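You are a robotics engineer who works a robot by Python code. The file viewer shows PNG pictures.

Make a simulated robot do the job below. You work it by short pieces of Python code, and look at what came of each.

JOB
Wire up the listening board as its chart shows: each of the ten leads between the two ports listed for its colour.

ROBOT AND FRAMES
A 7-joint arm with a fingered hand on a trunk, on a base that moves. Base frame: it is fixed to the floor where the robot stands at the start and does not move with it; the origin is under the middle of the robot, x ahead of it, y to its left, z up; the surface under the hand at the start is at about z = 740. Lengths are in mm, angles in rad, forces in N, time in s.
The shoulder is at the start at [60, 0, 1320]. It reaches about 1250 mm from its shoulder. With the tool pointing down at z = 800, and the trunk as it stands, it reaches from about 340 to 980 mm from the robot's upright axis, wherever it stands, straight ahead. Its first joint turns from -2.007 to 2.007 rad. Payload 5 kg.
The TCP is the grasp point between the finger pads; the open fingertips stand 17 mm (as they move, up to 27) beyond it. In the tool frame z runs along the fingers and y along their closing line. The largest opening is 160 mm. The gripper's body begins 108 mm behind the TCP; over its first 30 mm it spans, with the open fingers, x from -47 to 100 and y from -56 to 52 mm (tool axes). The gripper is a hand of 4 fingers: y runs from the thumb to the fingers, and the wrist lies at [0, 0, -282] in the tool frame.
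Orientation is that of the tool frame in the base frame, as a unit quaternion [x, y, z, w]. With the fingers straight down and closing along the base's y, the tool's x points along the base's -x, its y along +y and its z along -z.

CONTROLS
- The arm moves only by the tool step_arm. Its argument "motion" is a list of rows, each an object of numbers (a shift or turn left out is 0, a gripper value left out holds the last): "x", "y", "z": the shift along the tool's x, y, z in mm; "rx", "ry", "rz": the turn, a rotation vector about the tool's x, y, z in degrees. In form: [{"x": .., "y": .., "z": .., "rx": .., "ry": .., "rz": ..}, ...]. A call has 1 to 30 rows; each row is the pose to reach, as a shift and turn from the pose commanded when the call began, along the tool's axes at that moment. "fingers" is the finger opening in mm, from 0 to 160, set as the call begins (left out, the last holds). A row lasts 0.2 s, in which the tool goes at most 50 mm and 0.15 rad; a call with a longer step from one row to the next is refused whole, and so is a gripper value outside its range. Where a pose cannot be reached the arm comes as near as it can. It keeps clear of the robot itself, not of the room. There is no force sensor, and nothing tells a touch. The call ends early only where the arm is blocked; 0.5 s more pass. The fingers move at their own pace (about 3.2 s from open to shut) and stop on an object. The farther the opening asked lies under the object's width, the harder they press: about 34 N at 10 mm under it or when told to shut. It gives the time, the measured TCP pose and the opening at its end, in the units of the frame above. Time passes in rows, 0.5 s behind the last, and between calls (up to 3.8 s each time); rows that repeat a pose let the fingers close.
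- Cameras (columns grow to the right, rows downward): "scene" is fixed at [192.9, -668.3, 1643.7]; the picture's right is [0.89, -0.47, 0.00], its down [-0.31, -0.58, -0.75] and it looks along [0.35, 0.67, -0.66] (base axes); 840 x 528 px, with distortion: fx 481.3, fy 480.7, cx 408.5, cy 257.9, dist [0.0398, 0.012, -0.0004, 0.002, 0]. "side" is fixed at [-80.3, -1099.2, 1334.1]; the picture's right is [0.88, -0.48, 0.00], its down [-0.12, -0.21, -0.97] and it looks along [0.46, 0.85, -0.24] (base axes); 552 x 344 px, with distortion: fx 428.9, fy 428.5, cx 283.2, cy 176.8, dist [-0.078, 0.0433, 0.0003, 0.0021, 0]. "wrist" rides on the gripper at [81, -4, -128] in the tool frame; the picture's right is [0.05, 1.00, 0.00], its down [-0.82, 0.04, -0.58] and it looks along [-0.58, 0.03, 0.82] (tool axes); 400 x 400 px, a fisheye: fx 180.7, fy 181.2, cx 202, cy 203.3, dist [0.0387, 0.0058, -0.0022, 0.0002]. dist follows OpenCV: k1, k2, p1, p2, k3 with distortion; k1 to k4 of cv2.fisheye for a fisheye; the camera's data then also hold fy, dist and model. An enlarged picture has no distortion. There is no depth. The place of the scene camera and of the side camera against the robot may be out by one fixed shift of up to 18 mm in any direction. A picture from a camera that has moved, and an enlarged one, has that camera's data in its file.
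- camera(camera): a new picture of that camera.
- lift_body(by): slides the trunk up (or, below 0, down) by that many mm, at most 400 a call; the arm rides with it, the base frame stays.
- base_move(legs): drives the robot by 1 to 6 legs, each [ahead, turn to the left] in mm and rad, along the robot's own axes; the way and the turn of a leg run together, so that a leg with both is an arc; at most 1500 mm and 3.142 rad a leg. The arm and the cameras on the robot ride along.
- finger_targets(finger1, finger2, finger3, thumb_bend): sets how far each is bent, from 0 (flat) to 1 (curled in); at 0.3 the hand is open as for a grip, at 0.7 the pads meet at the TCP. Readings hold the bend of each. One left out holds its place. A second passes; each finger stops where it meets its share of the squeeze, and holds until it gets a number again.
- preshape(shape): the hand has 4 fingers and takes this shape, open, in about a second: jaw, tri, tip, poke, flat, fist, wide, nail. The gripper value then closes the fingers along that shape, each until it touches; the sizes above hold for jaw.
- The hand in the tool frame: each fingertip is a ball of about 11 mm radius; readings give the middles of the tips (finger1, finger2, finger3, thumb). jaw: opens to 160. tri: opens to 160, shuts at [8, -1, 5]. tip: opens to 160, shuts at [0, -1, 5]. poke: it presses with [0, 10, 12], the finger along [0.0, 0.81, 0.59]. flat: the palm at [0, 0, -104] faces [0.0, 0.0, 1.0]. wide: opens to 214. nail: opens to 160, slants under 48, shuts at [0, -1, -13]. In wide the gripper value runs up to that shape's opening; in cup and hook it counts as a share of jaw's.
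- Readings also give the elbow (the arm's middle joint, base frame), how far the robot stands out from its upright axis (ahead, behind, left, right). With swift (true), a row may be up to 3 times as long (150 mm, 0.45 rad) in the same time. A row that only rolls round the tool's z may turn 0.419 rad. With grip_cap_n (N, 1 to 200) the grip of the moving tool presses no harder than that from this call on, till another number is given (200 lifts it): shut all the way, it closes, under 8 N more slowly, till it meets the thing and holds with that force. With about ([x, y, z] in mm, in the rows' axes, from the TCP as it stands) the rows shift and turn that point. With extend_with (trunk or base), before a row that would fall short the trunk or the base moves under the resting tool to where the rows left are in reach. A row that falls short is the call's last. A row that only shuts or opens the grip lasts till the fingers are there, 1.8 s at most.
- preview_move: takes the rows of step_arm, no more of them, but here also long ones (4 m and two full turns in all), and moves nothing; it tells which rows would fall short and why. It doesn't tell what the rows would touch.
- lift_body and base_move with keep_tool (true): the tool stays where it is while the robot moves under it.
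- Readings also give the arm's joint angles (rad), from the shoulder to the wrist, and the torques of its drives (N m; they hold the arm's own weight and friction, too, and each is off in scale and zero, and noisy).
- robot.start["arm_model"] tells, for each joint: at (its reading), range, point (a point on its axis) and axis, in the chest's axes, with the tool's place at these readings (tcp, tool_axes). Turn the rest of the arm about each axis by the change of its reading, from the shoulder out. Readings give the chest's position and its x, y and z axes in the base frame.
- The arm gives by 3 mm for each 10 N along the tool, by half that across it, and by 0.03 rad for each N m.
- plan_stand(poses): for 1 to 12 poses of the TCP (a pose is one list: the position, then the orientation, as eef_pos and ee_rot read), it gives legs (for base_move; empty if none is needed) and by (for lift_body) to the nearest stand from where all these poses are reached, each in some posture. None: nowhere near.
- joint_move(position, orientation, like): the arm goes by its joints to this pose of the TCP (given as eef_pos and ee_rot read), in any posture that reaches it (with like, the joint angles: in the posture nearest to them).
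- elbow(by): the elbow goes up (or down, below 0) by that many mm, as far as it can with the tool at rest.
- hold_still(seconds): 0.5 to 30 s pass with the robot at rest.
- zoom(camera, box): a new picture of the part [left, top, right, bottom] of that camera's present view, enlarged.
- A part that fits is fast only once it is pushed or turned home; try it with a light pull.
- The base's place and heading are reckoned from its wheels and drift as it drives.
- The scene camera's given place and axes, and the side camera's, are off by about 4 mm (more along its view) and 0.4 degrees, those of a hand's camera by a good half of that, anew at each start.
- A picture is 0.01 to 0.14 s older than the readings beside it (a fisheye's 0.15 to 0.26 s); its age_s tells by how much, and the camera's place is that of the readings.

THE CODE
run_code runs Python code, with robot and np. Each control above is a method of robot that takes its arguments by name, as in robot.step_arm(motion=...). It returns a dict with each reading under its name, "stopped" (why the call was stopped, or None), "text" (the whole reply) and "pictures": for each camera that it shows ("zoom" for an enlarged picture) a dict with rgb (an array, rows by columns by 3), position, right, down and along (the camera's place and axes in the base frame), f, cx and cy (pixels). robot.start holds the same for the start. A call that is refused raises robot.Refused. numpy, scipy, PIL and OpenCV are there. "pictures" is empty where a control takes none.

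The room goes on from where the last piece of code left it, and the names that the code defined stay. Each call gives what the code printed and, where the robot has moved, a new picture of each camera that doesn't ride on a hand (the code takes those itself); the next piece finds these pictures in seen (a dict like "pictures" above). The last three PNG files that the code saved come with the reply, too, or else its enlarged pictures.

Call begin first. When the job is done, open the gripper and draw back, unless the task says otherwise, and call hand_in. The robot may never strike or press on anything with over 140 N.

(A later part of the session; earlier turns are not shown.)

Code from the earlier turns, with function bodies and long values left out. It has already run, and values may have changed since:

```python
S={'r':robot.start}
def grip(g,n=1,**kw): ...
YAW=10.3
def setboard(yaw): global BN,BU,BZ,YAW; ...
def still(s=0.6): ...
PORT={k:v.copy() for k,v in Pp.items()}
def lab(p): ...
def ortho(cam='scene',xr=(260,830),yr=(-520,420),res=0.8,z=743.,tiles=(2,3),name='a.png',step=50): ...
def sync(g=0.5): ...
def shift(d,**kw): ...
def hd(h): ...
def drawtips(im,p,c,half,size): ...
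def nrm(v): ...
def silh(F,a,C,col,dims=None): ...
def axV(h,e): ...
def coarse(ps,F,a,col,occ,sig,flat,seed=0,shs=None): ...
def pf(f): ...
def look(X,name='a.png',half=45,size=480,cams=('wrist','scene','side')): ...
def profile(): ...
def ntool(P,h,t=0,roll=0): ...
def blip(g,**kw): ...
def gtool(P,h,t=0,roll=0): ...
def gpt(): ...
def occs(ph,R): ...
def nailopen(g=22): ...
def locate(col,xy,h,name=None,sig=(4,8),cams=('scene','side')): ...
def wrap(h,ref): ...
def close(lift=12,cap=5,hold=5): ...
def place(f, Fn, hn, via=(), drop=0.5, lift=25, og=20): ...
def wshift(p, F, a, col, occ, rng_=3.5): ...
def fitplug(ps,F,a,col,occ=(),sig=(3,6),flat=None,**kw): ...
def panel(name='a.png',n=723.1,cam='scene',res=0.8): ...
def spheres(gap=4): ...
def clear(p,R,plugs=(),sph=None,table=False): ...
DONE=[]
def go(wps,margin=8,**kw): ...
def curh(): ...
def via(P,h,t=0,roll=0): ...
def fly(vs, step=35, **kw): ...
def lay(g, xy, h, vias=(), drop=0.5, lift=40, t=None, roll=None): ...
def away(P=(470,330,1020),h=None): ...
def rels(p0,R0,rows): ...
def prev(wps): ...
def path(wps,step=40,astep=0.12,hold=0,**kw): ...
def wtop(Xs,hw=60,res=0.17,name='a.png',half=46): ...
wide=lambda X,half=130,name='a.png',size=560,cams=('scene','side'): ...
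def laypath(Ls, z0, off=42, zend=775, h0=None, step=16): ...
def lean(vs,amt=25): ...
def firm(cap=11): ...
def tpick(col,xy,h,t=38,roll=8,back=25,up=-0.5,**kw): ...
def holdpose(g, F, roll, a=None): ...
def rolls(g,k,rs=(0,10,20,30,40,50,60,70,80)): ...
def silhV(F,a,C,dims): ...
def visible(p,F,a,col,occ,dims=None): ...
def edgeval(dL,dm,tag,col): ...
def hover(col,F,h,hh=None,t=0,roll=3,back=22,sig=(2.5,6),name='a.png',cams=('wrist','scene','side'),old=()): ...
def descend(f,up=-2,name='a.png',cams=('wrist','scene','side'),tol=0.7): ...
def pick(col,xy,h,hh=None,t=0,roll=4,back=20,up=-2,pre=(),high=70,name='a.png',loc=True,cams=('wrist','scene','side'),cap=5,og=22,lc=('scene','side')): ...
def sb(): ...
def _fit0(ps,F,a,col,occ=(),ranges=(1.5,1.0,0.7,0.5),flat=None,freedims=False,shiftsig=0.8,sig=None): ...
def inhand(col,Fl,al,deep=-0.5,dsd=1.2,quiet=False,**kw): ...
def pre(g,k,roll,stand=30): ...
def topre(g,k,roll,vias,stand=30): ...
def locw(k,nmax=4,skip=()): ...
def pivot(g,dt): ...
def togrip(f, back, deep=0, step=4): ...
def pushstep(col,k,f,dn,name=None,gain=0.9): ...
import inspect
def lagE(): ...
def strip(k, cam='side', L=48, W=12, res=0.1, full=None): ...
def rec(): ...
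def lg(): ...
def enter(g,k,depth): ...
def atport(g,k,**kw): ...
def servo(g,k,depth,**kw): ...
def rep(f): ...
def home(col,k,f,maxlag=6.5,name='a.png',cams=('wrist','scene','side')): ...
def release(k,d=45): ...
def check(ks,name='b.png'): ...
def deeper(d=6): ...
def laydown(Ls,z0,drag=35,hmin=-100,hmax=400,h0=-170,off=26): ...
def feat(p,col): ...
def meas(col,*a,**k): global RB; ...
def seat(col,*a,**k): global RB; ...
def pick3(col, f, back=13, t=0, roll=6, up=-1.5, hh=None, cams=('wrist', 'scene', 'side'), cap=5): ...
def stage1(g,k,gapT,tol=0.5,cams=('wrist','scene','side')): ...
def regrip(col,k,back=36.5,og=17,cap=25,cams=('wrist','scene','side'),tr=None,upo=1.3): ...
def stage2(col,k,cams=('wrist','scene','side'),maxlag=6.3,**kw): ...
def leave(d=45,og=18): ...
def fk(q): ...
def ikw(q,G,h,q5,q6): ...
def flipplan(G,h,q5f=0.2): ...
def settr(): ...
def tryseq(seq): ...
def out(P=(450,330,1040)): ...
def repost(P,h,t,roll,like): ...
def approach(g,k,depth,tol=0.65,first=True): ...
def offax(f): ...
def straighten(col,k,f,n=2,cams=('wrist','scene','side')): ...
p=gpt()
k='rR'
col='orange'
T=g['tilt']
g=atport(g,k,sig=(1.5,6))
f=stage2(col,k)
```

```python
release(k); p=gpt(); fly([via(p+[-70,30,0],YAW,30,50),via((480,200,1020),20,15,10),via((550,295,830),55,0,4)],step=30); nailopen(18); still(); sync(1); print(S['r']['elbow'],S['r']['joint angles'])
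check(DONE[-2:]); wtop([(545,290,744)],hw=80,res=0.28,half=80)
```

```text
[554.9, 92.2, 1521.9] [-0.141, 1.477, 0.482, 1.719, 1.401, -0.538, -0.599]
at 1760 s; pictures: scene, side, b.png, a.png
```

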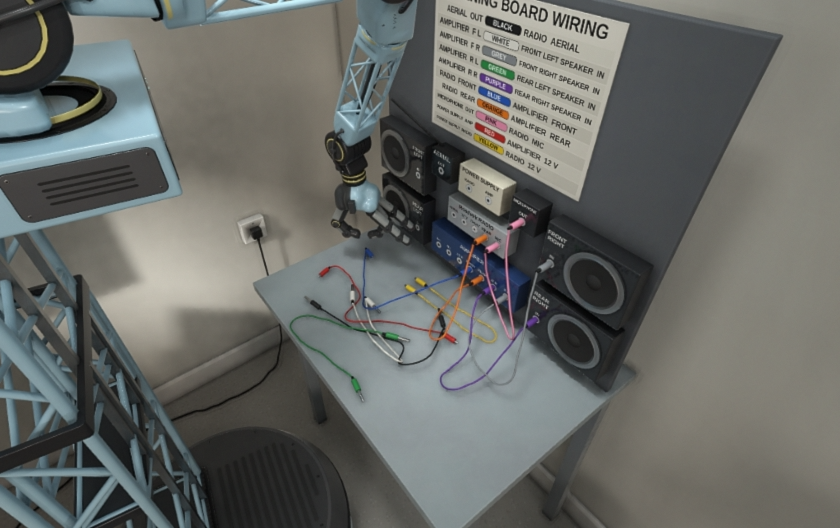

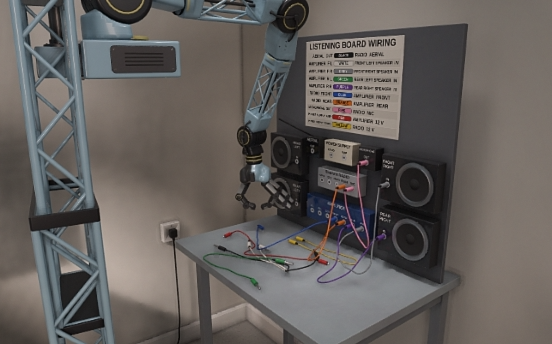

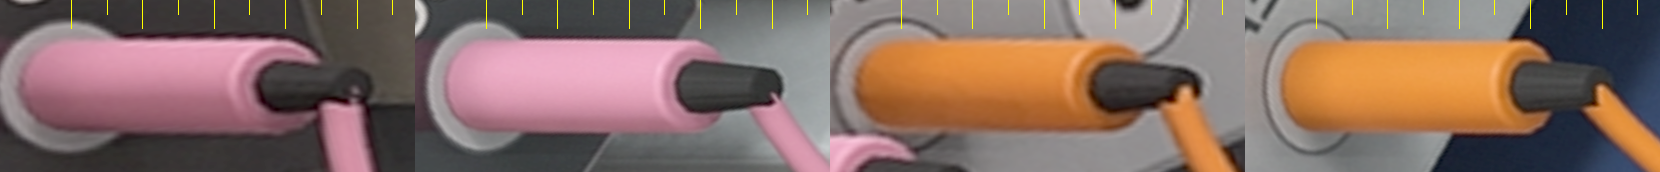

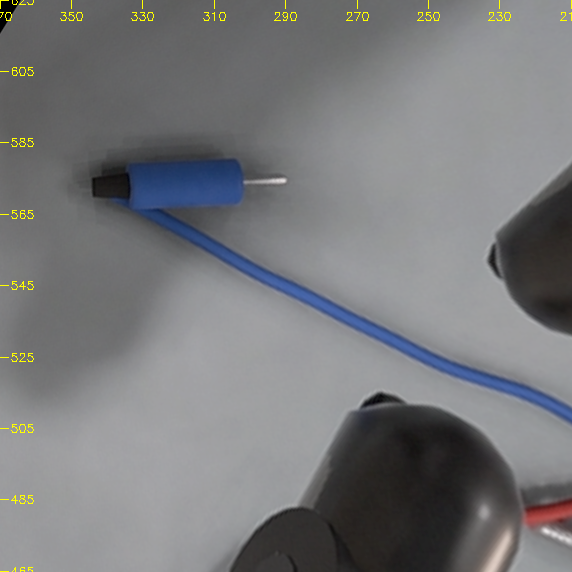

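```python
def cpinch(xy,h,z=742,roll=4,og=16):
    nailopen(og); fly([via((xy[0],xy[1],z+22),h,0,roll)],step=15); still(); sync(1); fly([via((xy[0],xy[1],z),h,0,roll)],step=6)
    close(lift=14,cap=4); still(); look(gpt(),'b.png',half=50,size=450)
cpinch((537.5,275.5),62)
fly([via((550,295,810),50,0,4),via((570,315,880),20,0,4)],step=10); still(1.5)
wide((560,290,800),half=130,size=600)
```

```text
t 1767.9 [0.09, 0.75, 0.11, 0.83] [[116, -7], [7, -10], [115, -7], [-10, -12]]
Traceback (most recent call last):
  File "code193", line 5, in <module>
    fly([via((550,295,810),50,0,4),via((570,315,880),20,0,4)],step=10); still(1.5)
    ~~~^^^^^^^^^^^^^^^^^^^^^^^^^^^^^^^^^^^^^^^^^^^^^^^^^^^^^^^^^^^^^^^
  File "code37", line 45, in fly
    r=go(wps,step=step,**kw); S['h']=h0; S['tr']=(t0,r0); return r
  File "code37", line 29, in go
    if c[0]<margin and c[0]<clear(*S['cmd'],DONE)[0]-0.5: raise RuntimeError('too near the board: %.1f %s'%c)
                                                          ^^^^^^^^^^^^^^^^^^^^^^^^^^^^^^^^^^^^^^^^^^^^^^^^^^^
RuntimeError: too near the board: 6.9 cam
at 1769 s; pictures: scene, side, b.png
```

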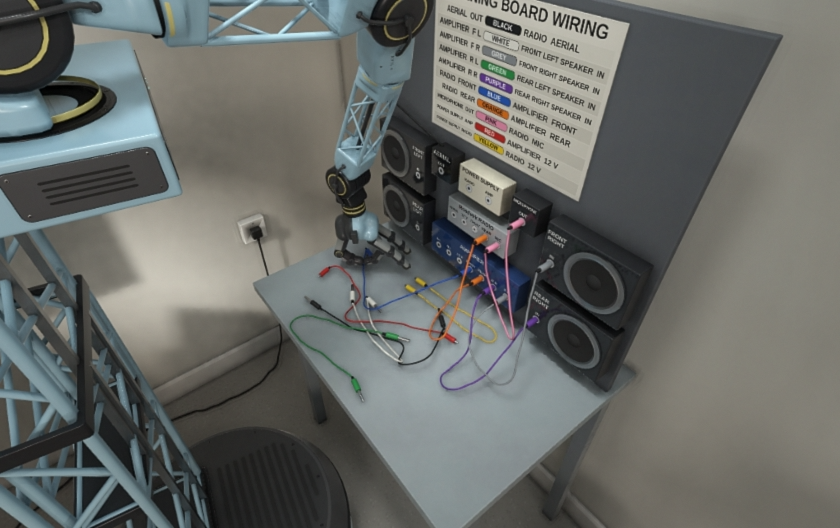

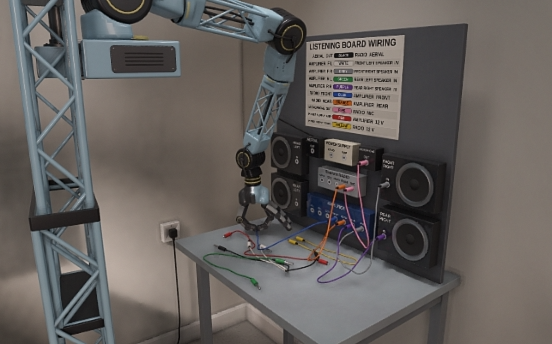

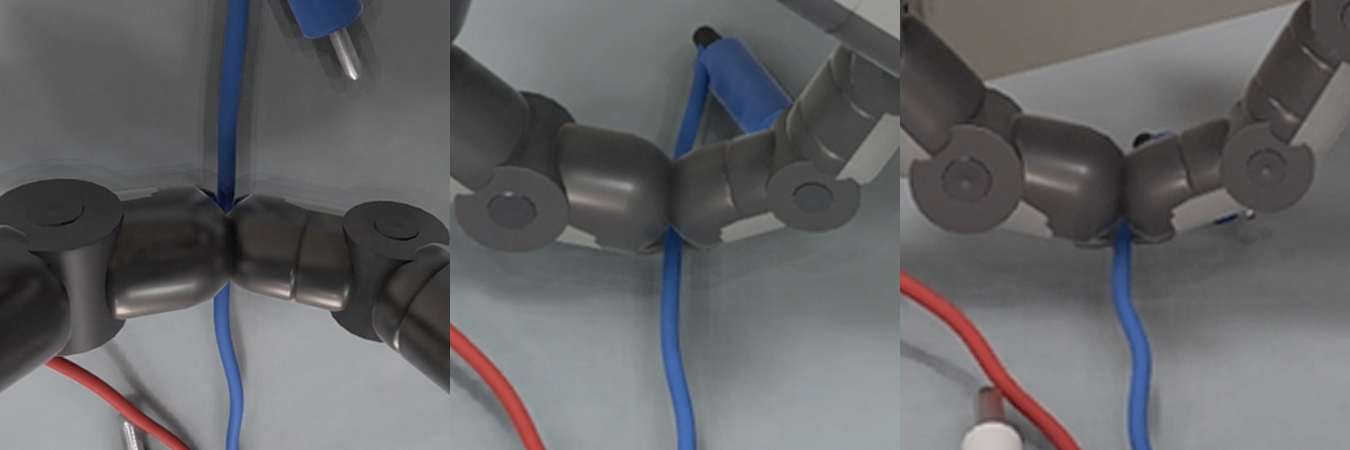

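```python
fly([via((540,290,810),45,0,4),via((545,305,865),15,5,4)],step=10); still(1.5)
wide((570,310,800),half=110,size=500,name='b.png')
fly([via((545,305,845),15,5,4),via((510,297,815),15,0,4),via((480,288,772),15,0,4)],step=8); still()
wide((530,300,770),half=110,size=500)
```

```text
at 1777 s; pictures: scene, side, b.png, a.png
```

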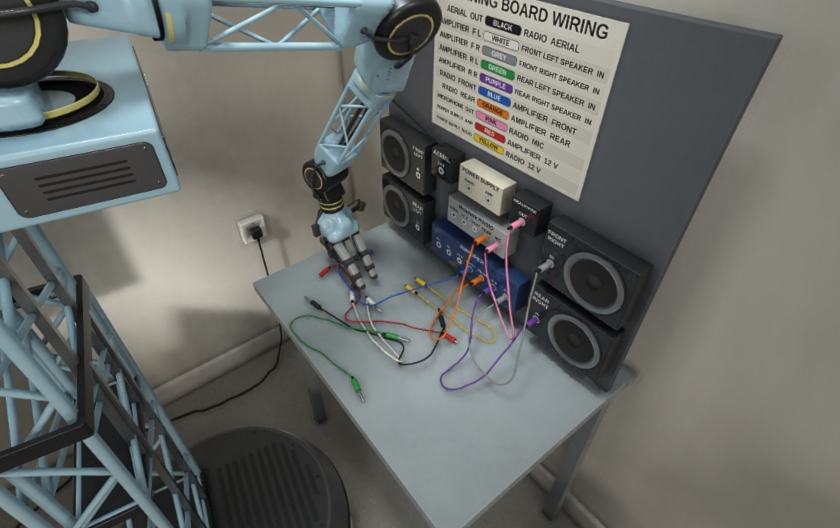

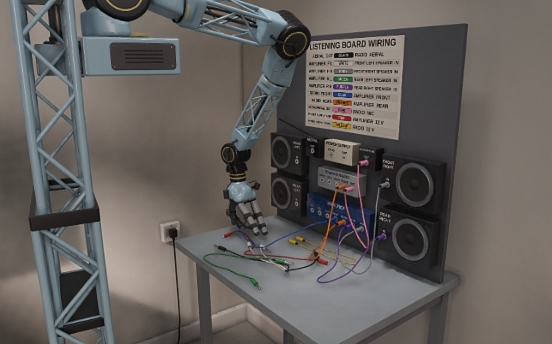

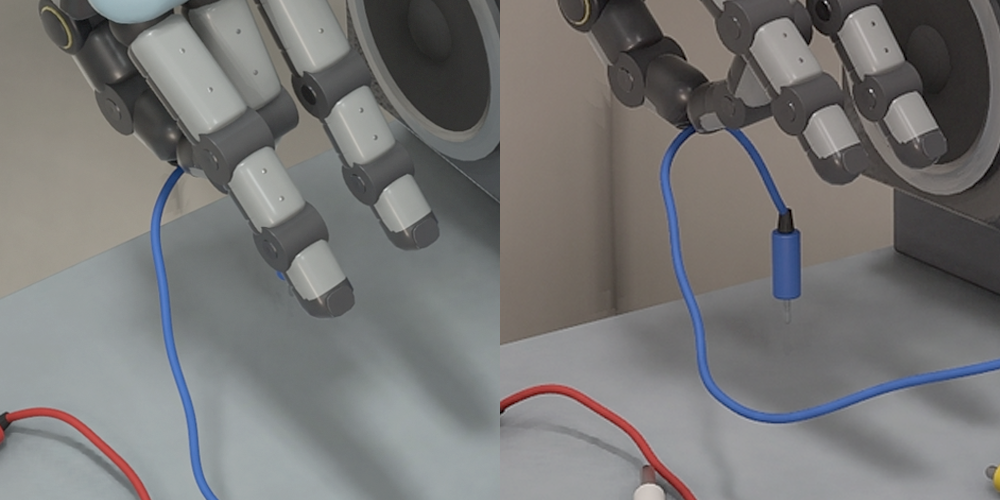

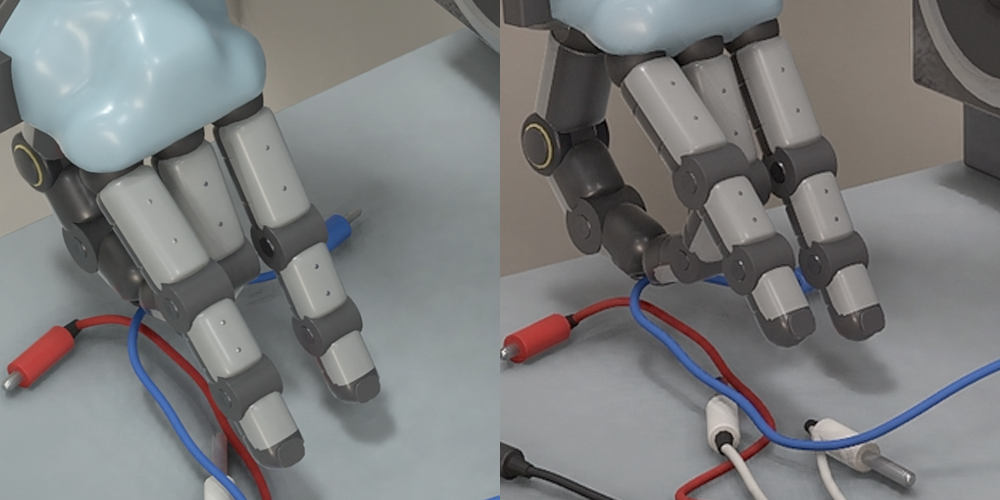

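```python
grip(20,1,grip_cap_n=200); shift([0,0,50],step=10)
fly([via((450,400,980),10,20,15)],step=30); still(); sync(1); print(S['r']['elbow'],S['r']['joint angles'])
ortho(name='a.png')
```

```text
[513.8, 202.8, 1588.9] [-0.361, 1.363, 0.719, 1.981, 1.234, -1.126, 0.635]
at 1783 s; pictures: scene, side, a.png
```

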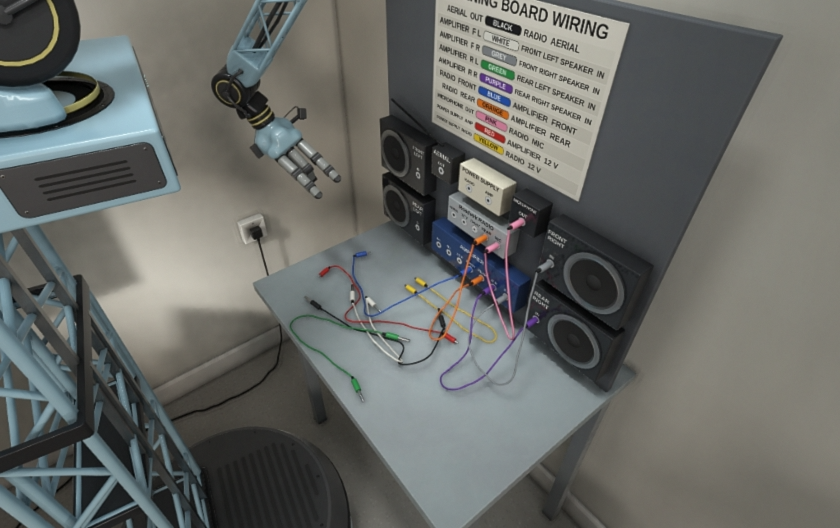

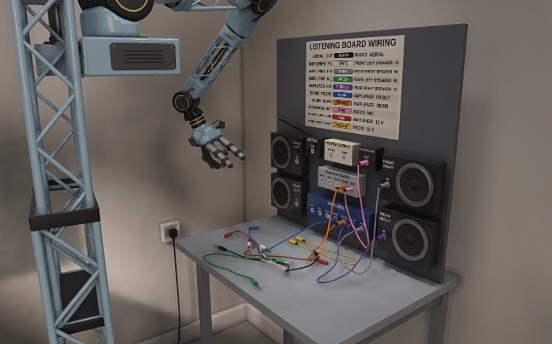

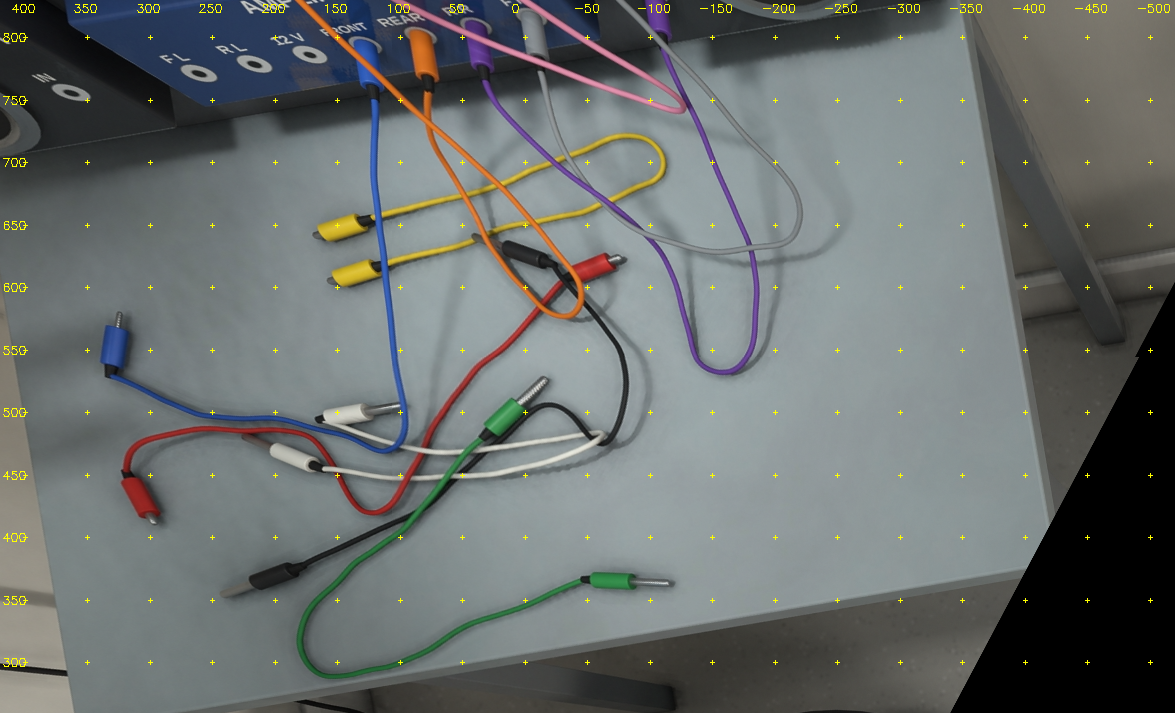

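```python
gt=dict(g); 
def test(k,done,rs=(65,70,75,80,85,90,95),back=(25,36)):
    s=k+': '
    for r in rs:
        c=[clear(*gtool(PORT[k]-BN*b,YAW,39,r),done,table=True) for b in (31,36.5,50,75)]; c=min(c); s+='%d:%.0f %s  '%(r,*c)
    print(s)
D=DONE+['rF']
for kk in ['a12','psA','r12','psR','aRL','rAer','aFL','aer','RLs','FLs']:
    test(kk,D); D=D+[kk]
k='rF'; col='blue'
g=tpick(col,(566,325),-10,back=25,roll=11,t=39,pre=[via((510,335,880),-10,38,11)])
rolls(g,k,(60,65,70,75,80,85)); print(S['r']['joint angles'])
```

```text
a12: 65:-2 f1  70:4 f3  75:-2 f3  80:1 f3  85:6 f1  90:6 f1  95:6 f1  
psA: 65:26 thumb  70:26 cam  75:26 cam  80:26 cam  85:26 cam  90:23 thumb  95:19 thumb  
r12: 65:6 f3  70:6 f1  75:6 f1  80:6 f1  85:6 f1  90:6 f1  95:11 f1  
psR: 65:26 thumb  70:26 thumb  75:26 thumb  80:26 thumb  85:26 cam  90:26 cam  95:26 cam  
aRL: 65:2 f1  70:2 f3  75:-2 f3  80:4 f3  85:7 f1  90:13 f1  95:7 wrist  
rAer: 65:6 f1  70:6 f1  75:7 f1  80:10 f1  85:6 f1  90:6 f1  95:6 f1  
aFL: 65:6 f1  70:0 f3  75:-0 f3  80:8 f3  85:18 f3  90:23 f1  95:7 wrist  
aer: 65:26 thumb  70:26 thumb  75:26 cam  80:26 cam  85:26 cam  90:26 cam  95:26 cam  
RLs: 65:6 f1  70:6 f1  75:6 f1  80:6 f1  85:6 f1  90:6 f1  95:6 f1  
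FLs: 65:26 cam  70:26 cam  75:26 cam  80:25 f1  85:23 f1  90:21 f1  95:19 f1  
blue F [566.3 323.1 746.1] h -8.3 e -0.0 q ['50/80', '32/79'] sh [] sd [0.2 0.3 0.1 0.7 0.2]
blue F [566.4 323.3 746.1] h -7.7 e -0.0 q ['44/80', '47/80', '40/78'] sh [ 0.3  1.1 -0.1] sd [0.1 0.2 0.1 0.3 0.2]
Traceback (most recent call last):
  File "code196", line 11, in <module>
    g=tpick(col,(566,325),-10,back=25,roll=11,t=39,pre=[via((510,335,880),-10,38,11)])
  File "code72", line 5, in tpick
    g=pick(col,np.array(xy,float),h,t=t,roll=roll,back=back,up=up,high=kw.pop('high',50),**kw); firm(); still()
  File "code73", line 62, in pick
    if n<0.6*m or m<25: show(f,name or 'a.png'); raise RuntimeError('poor fit')
                                                 ^^^^^^^^^^^^^^^^^^^^^^^^^^^^^^
RuntimeError: poor fit
at 1786 s; pictures: scene, side, a.png
```

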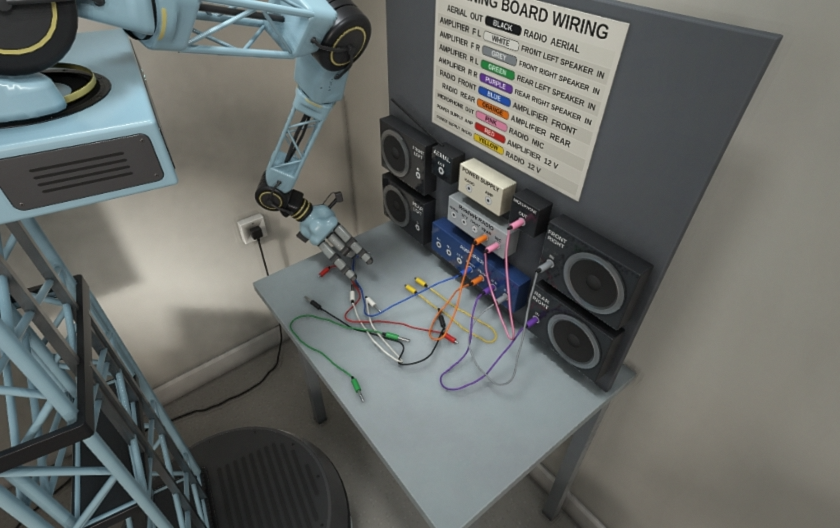

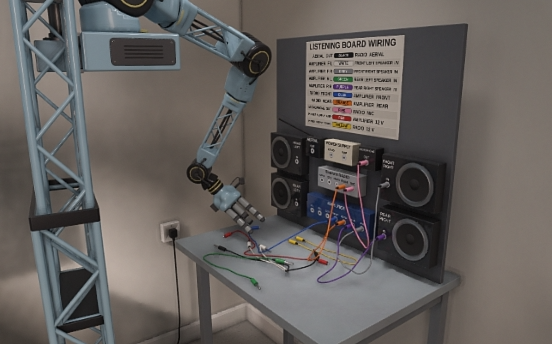

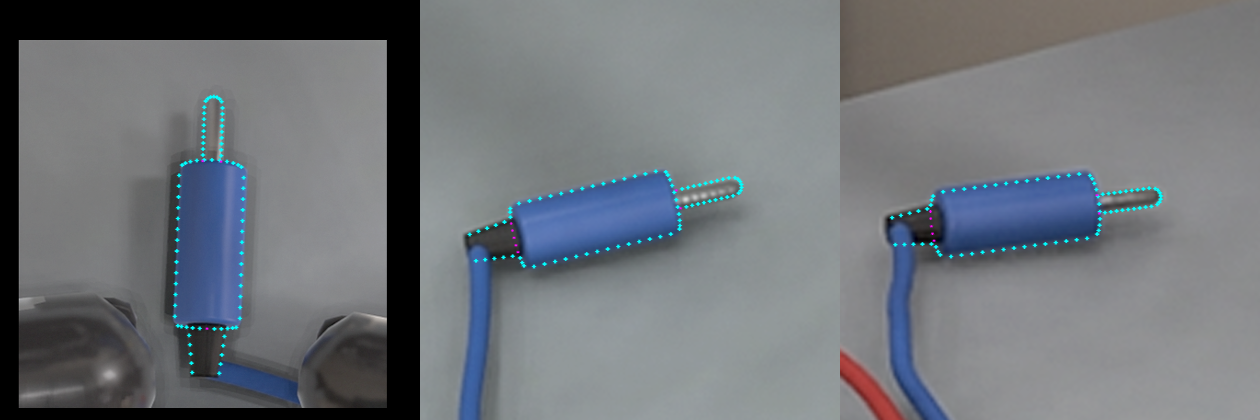

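```python
exec(inspect.getsource(pick).replace('n<0.6*m','n<0.42*m'))
g=tpick(col,(566.4,323.3),-7.7,back=25,roll=11,t=39,loc=False,high=28)
rolls(g,k,(60,65,70,75,80,85)); print(S['r']['joint angles'])
```

```text
blue F [566.8 324.1 746. ] h -8.0 e -0.0 q ['46/80', '3/16', '47/59'] sh [1.  0.3 0.1] sd [0.2 0.3 0.1 0.3 0.2]
descend  [ 0.4  1.3 -0.6] 44/81 [-0.2  0.9  2. ] 48/81 [-0.5  1.1  2.3] 46/82
t 1796.1 [0.09, 0.74, 0.09, 0.58] [[116, -10], [11, -12], [117, -9], [-18, -14]]
inhand: back 26.3 deep 0.5 lat -0.5 tilt 41.6 yaw -0.2 q 26/50 8/14 38/47 F [564.7 319.2 756. ]
t 1799.2 [0.0, 0.74, 0.01, 0.58] [[125, -14], [11, -12], [126, -17], [-18, -14]]
inhand: back 26.2 deep 0.4 lat -0.5 tilt 41.8 yaw -0.0 q 28/51 11/17 33/48 F [564.8 319.4 755.7]
60: 2.9 f1 | 2.9 f1 | vis [58, 59]
65: 2.9 f1 | 2.9 f1 | vis [60, 60]
70: 2.9 f1 | 2.9 f1 | vis [61, 60]
75: 2.9 f1 | 2.9 f1 | vis [61, 60]
80: 2.9 f1 | 2.9 f1 | vis [61, 60]
85: 2.9 f1 | 2.9 f1 | vis [62, 59]
[-0.424, 1.791, 0.471, 1.543, 0.866, -1.185, 1.054]
at 1800 s; pictures: scene, side, a.png
```

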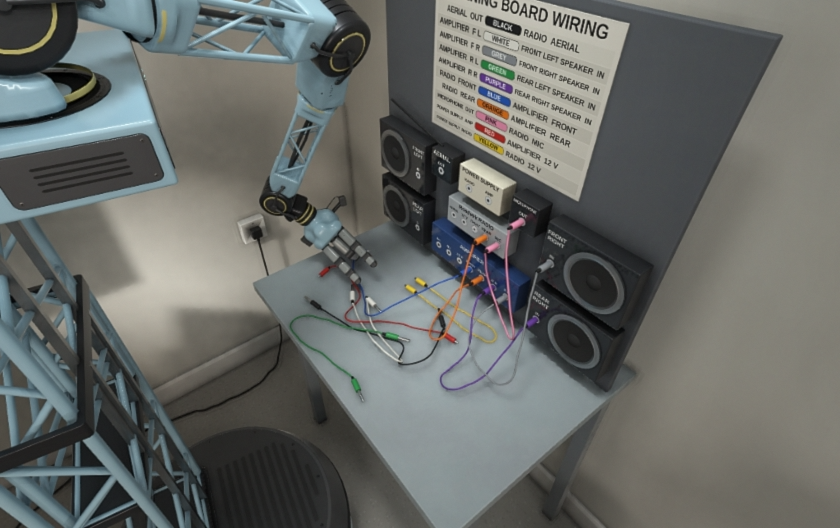

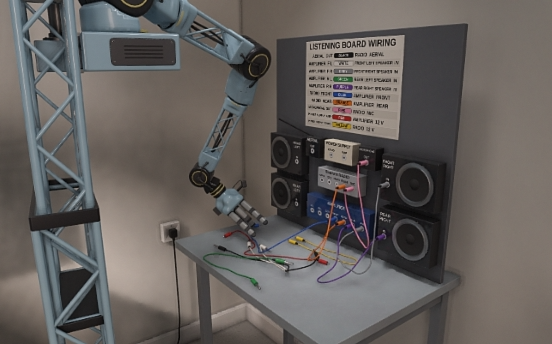

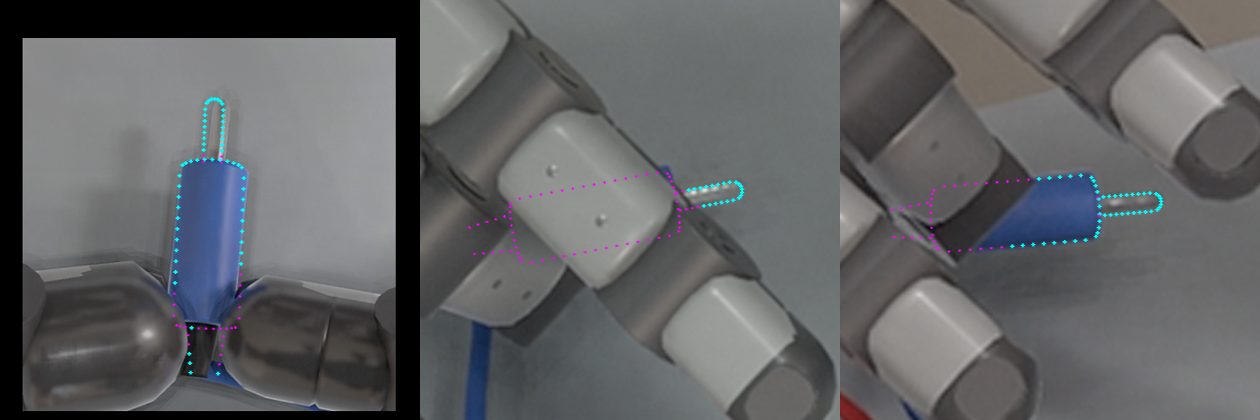

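```python
T=g['tilt']
topre(g,k,74,[via((535,315,800),0,T,25),via((530,270,875),YAW,T,65),via((545,140,960),YAW,T,74),via((585,20,966),YAW,T,74)],stand=22)
print(S['r']['elbow'],S['r']['joint angles'])
g=atport(g,k,sig=(1.5,6))
```

```text
[509.2, 219.9, 1485.2] [-0.456, 1.571, 0.01, 1.808, 1.079, -1.485, 0.396]
tip [-24.   -0.6   2. ] front [-38.   -0.9   1.5] dir u 1.2 z 2.1 | back 26.3 deep -1.0 lat -0.5 tilt 40.1 yaw 1.5 q 36/61 45/64 33/59 ['rF', 'r12', 'rAer', 'psR', 0.01]
at 1808 s; pictures: scene, side, a.png
```

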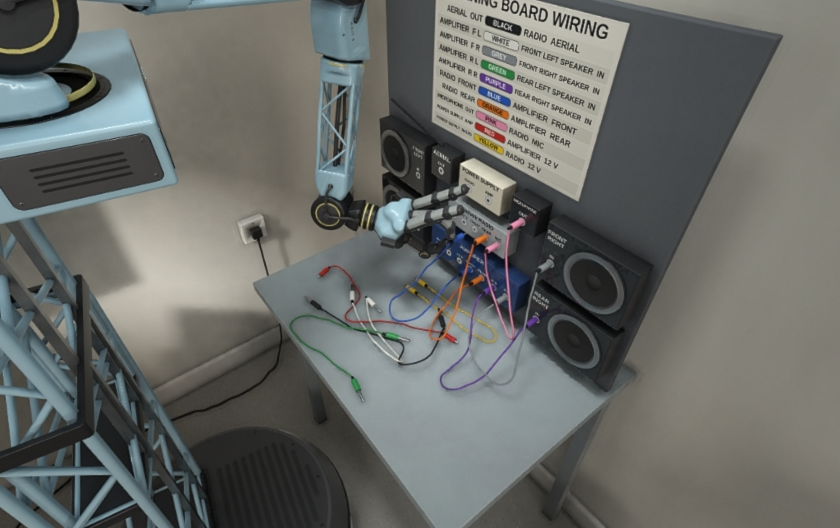

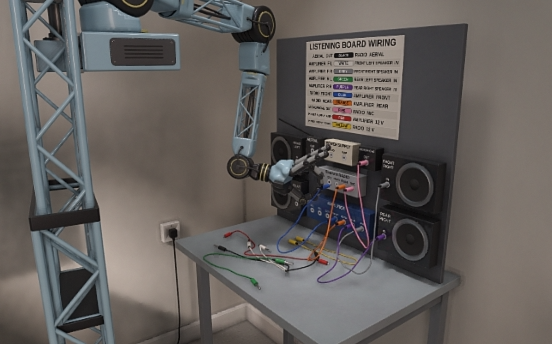

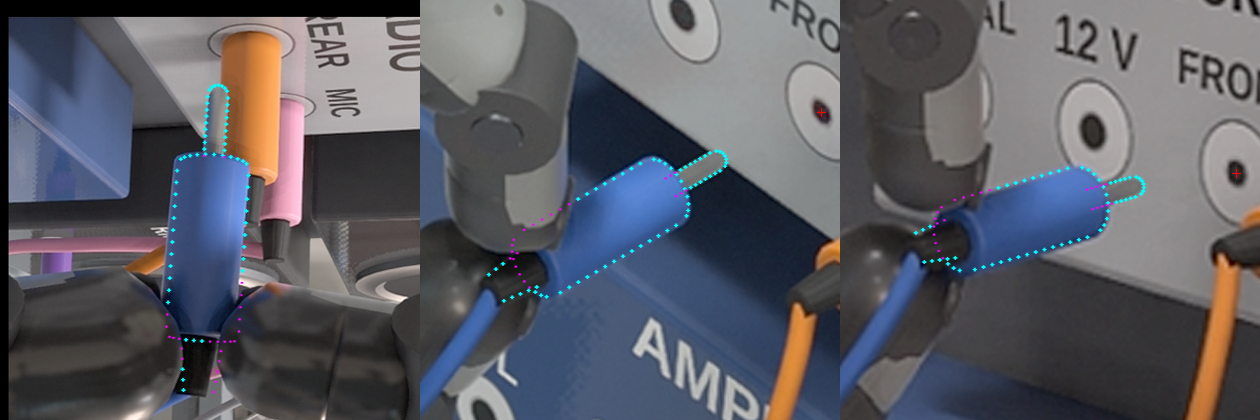

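```python
exec(inspect.getsource(_fit0).replace('(c[1]+0.4)/0.25','(c[1]+0.5)/0.8'))
g=atport(g,k,sig=(1,3),name='b.png'); g=atport(g,k,sig=None,name='b.png')
f=stage1(g,k,5.5); assert -f['Fb'][0]<8.2
f=stage2(col,k)
```

```text
tip [-23.9  -0.6   2.2] front [-37.9  -0.7   1.3] dir u 0.5 z 3.5 | back 26.4 deep -0.8 lat -1.5 tilt 40.4 yaw 3.1 q 46/59 45/65 43/61 ['rF', 'r12', 'rAer', 'psR', 0.01]
tip [-23.9  -0.6   2.2] front [-37.9  -0.7   1.3] dir u 0.4 z 3.5 | back 26.4 deep -0.8 lat -1.5 tilt 40.5 yaw 3.1 q 45/59 45/65 42/61 ['rF', 'r12', 'rAer', 'psR', 0.01]
tip [-4.6  0.4  1. ] front [-18.6   0.3   0.9] dir u 0.6 z 0.8 | back 26.5 deep -1.0 lat -1.4 tilt 39.9 yaw 2.9 q 45/59 35/57 39/58 ['r12', 'rAer', 'psR', 'psA', 0.04]
tip [-1.6  0.1 -0.7] front [-15.6   0.1  -0.7] dir u 0.2 z 0.3 | back 26.5 deep -0.9 lat -1.4 tilt 40.2 yaw 2.9 q 48/60 30/59 41/61 ['r12', 'rAer', 'psR', 'psA', 0.05]
tip [-1.5  0.2 -0.7] front [-15.5   0.1  -0.7] dir u 0.2 z 0.3 | back 26.5 deep -0.9 lat -1.4 tilt 40.3 yaw 3.0 q 48/60 33/60 39/61 ['r12', 'rAer', 'psR', 'psA', 0.05]
tip [0.7 0.6 0.6] front [-13.3   0.6   0.5] dir u -0.1 z 0.2 | back 26.5 deep -1.0 lat -1.4 tilt 40.5 yaw 2.9 q 49/54 28/55 39/56 ['r12', 'rAer', 'psR', 'psA', 0.02]
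tip [-2.4  0.6 -0.5] front [-16.4   0.6  -0.5] dir u -0.1 z 0.1 | back 26.5 deep -0.9 lat -1.3 tilt 40.5 yaw 2.9 q 51/59 31/54 40/58 ['r12', 'rAer', 'psR', 'psA', 0.02]
tip [-2.4  0.7 -0.5] front [-16.4   0.6  -0.5] dir u 0.2 z 0.1 | back 26.5 deep -1.1 lat -1.3 tilt 40.2 yaw 2.8 q 47/59 30/53 41/59 ['r12', 'rAer', 'psR', 'psA', 0.02]
tip [-2.1 -0.4 -0.6] front [-16.1  -0.5  -0.7] dir u 0.4 z 0.3 | back 26.5 deep -1.1 lat -1.3 tilt 39.9 yaw 2.9 q 45/57 28/55 43/61 ['r12', 'rAer', 'psR', 'psA', 0.01]
tip [2.9 0.6 0.3] front [-11.1   0.2   0.3] dir u 1.3 z 0.2 | back 26.5 deep -1.2 lat -1.3 tilt 39.1 yaw 2.5 q 34/49 22/51 36/54 ['r12', 'rAer', 'psR', 'psA', 0.03]
lag [0.  1.2 1.2]
tip [3.7 0.3 0.2] front [-10.3   0.3   0.2] dir u -0.0 z 0.2 | back 26.5 deep -1.1 lat -1.3 tilt 40.4 yaw 3.0 q 36/47 25/49 33/50 ['r12', 'rAer', 'psR', 'psA', 0.05]
seat: gap0 10.0 front [-9.9  0.4  0. ] dir 1.7 0.2 39/45 26/49 33/47 grip [-36.6   1.9   1.7]
seat: gap0 7.5 front [-7.3  0.5 -0. ] dir 1.9 0.8 38/43 19/42 34/43 grip [-33.4   0.2   1.1]
   back 26.2 lag [0.2 0.3 0.3] dT [ 0.7 -1.5 -0.8 -1.2 -0.7 -0.3  0.1]
seat: gap0 6.2 front [-6.2  0.2  0.1] dir 3.0 1.2 33/40 29/43 37/44 grip [-32.8   1.1   1.4]
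   back 26.6 lag [-0.6  0.8  0. ] dT [-0.2 -2.4 -0.4 -1.7 -0.6 -0.2 -0. ]
seat: gap0 6.0 front [-6.4 -0.  -0.4] dir 0.6 2.2 44/53 23/48 46/55 grip [-31.7   0.1   1.5]
seat: gap0 6.0 front [-6.2  0.2 -0. ] dir 1.1 2.4 53/59 31/50 28/55 grip [-41.8   0.8   0.9]
seat: gap0 5.8 front [-6.1  0.2 -0.1] dir 1.1 2.6 52/59 28/48 28/55 grip [-43.1  -0.2   0.3]
seat: gap0 6.2 front [-6.2  0.1 -0.1] dir 1.1 2.3 51/59 34/48 28/55 grip [-42.6  -0.    0.3]
seat: gap0 6.0 front [-5.7  0.  -0.2] dir 3.7 1.5 41/47 26/46 31/47 grip [-41.8   0.2  -0.4]
   back 36.0 lag [ 0.3 -0.2 -0.1] dT [ 0.2 -0.7 -0.7 -1.2 -0.4 -0.2 -0.1]
seat: gap0 6.2 front [-5.9  0.1 -0.1] dir 2.9 0.8 39/43 29/45 33/47 grip [-41.9   0.5   0.1]
seat: gap0 6.0 front [-5.9  0.4 -0.2] dir 1.8 1.1 39/42 25/45 32/45 grip [-41.7   1.   -0.2]
seat: gap0 5.2 front [-5.1  0.5 -0.1] dir 0.8 1.0 37/40 23/45 36/47 grip [-41.    1.9   0. ]
   back 35.9 lag [-1.4 -0.1 -1. ] dT [-1.1 -3.  -1.3 -2.5 -1.4 -0.4 -0.2]
seat: gap0 4.5 front [-4.2 -0.2  0.1] dir 2.0 0.9 33/42 19/46 36/48 grip [-40.4   1.5   0.5]
   back 36.2 lag [-3.6 -1.8 -0.6] dT [-0.5 -4.4 -2.1 -4.2 -1.9 -0.8  0. ]
seat: gap0 3.8 front [-3.8 -0.1  0.1] dir 0.7 1.0 36/39 17/45 33/47 grip [-39.7   1.7   0.2]
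   back 35.9 lag [-4.7 -1.7 -0.5] dT [-0.8 -5.7 -1.9 -5.6 -2.3 -0.8 -0.2]
seat: gap0 1.0 front [-0.5  0.   0. ] dir 0.7 0.3 21/26 16/34 21/34 grip [-36.9   0.6   0.3]
   back 36.4 lag [-3.2 -2.   0. ] dT [-0.9 -4.2 -2.3 -4.  -1.9 -0.8  0. ]
seat: gap0 1.0 front [ 0.2 -0.   0.1] dir 0.6 0.6 24/27 16/33 22/34 grip [-36.2   1.2   0.4]
   back 36.4 lag [-5.8 -1.6 -0.1] dT [-0.9 -5.8 -2.5 -5.3 -2.8 -0.6 -0.2]
seat: gap0 1.0 front [0.1 0.1 0.1] dir 0.7 0.4 24/26 16/32 22/35 grip [-35.7   0.9   0.4]
   back 35.8 lag [-7.8 -1.6 -0.9] dT [ -1.7 -10.7  -3.3  -8.9  -4.1  -1.5  -0.1]
at 1847 s; pictures: scene, side, a.png, b.png
```

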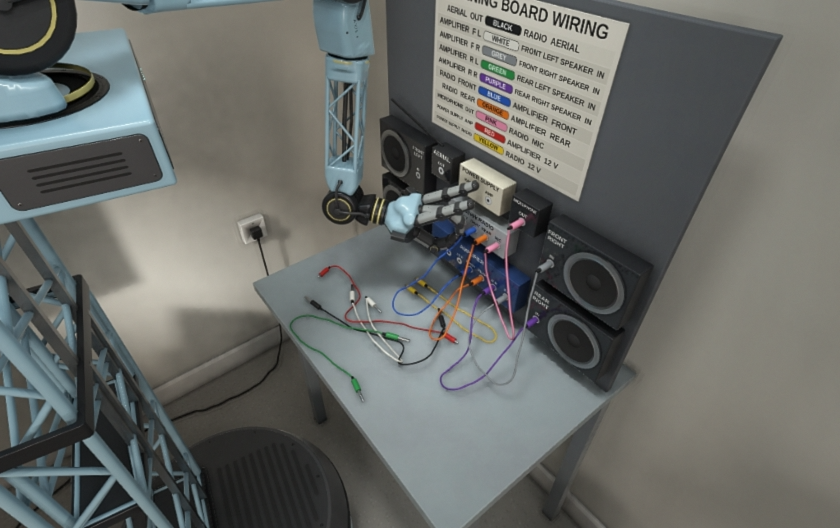

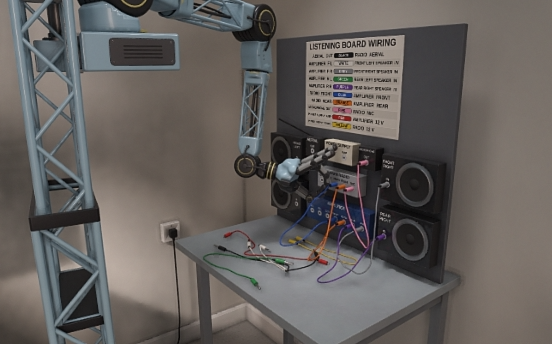

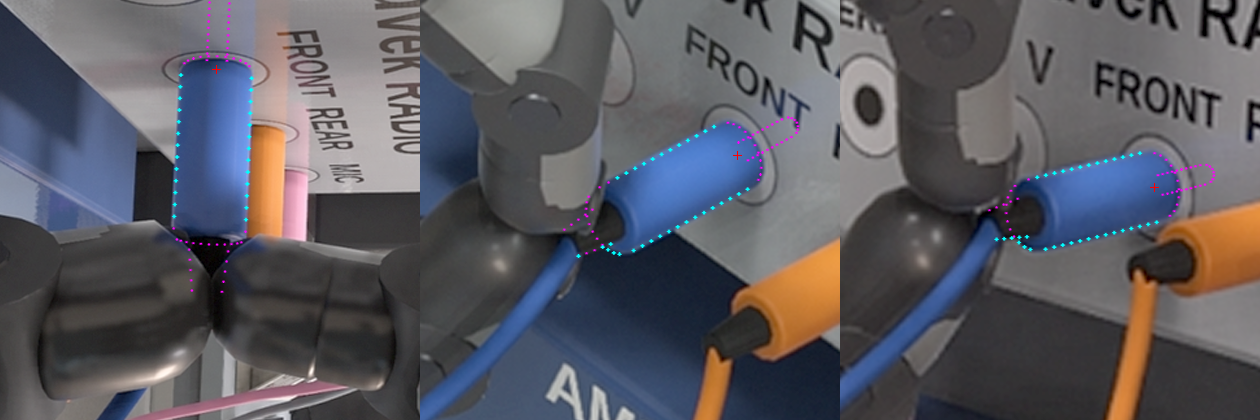

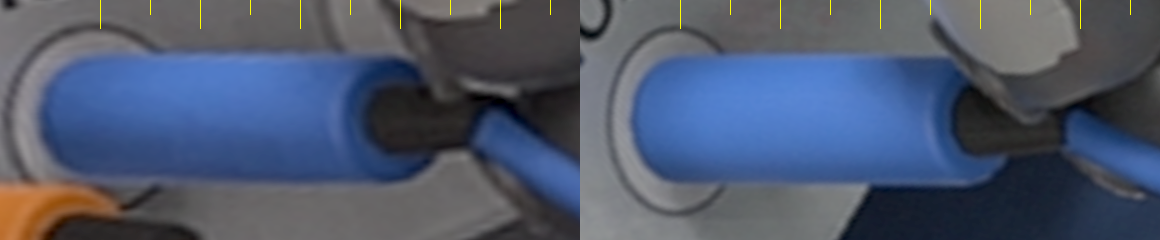

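```python
release(k); out()
check(DONE); ortho(name='a.png')
```

```text
[513.1, 134.2, 1690.1] [-0.23, 1.173, 0.682, 2.105, 1.454, -0.864, 0.632]
at 1861 s; pictures: scene, side, b.png, a.png
```

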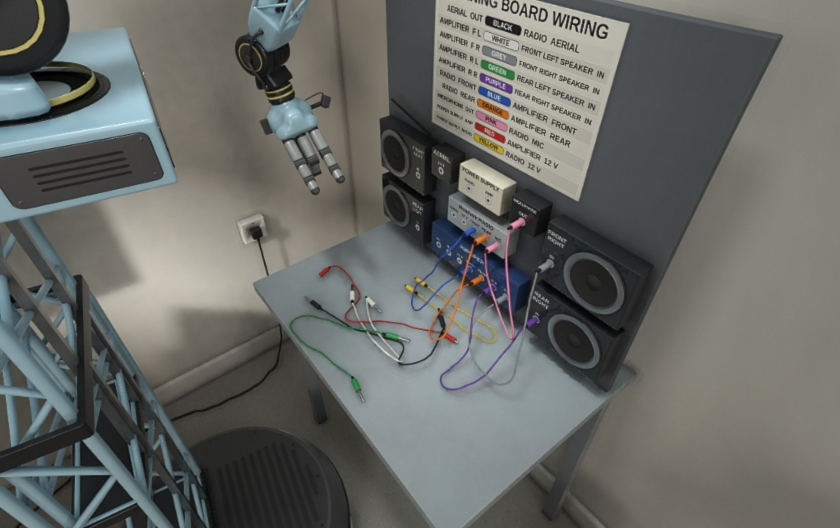

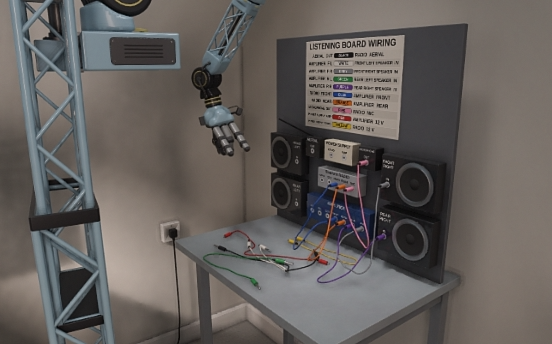

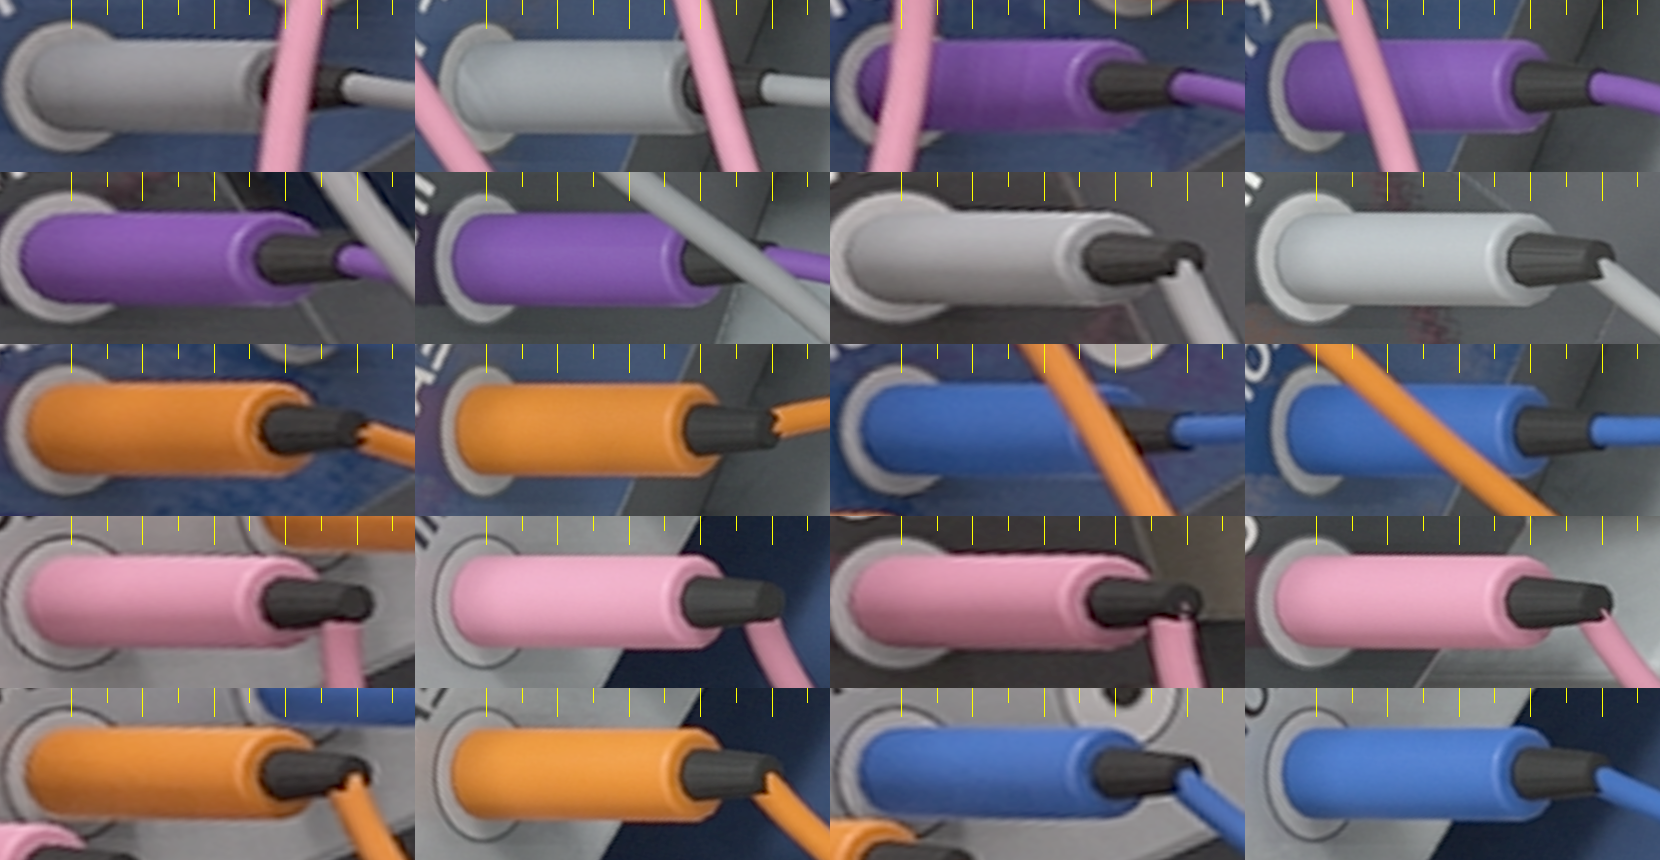

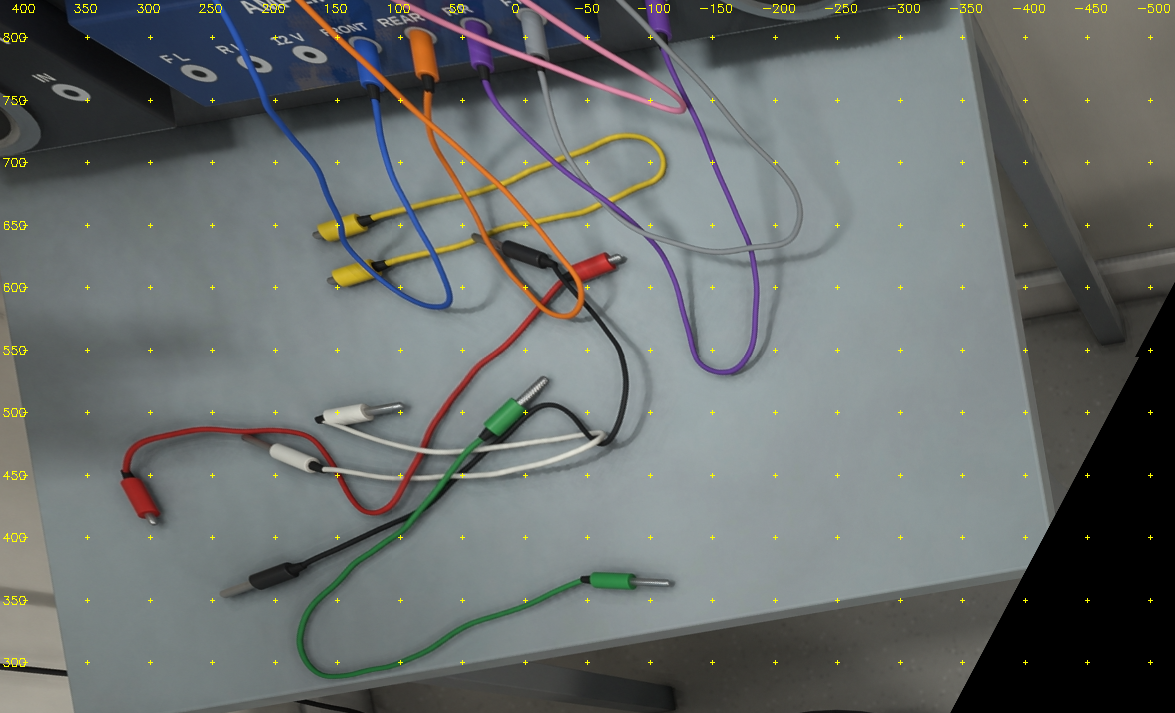

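```python
col='red'; f=locate(col,(417,299),208,name='b.png'); pf(f); h=wrap(f['h'],205)
g=pick(col,f['F'][:2],h,hh=h-180,back=18,roll=9,pre=[via((440,310,900),25,0,9)],high=60)
```

```text
red F [417.8 297.6 746.1] h -151.3 e -0.0 q ['57/78', '60/76'] sh [] sd [0.2 0.2 0.1 0.5 0.2]
red F [417.8 297.6 746.1] h -151.4 e -0.0 q ['63/78', '60/76'] sh [] sd [0.2 0.2 0.1 0.5 0.2]
red F [417.8 297.6 746.1] h -151.4 e -0.0 q ['49/66', '61/78', '60/76'] sh [ 0.4  1.4 -0.9] sd [0.2 0.2 0.1 0.3 0.2]
descend  [ 0.8 -0.6  1.4] 48/63 [-0.4  0.4 -0.4] 43/63
t 1871.1 [0.15, 0.74, 0.13, 0.59] [[109, -2], [12, -12], [110, -4], [-18, -14]]
inhand: back 18.0 deep 1.9 lat -0.6 tilt 0.3 yaw 0.5 q 32/41 20/42 27/46 F [418.1 298.4 758.3]
at 1872 s; pictures: scene, side, b.png, a.png
```

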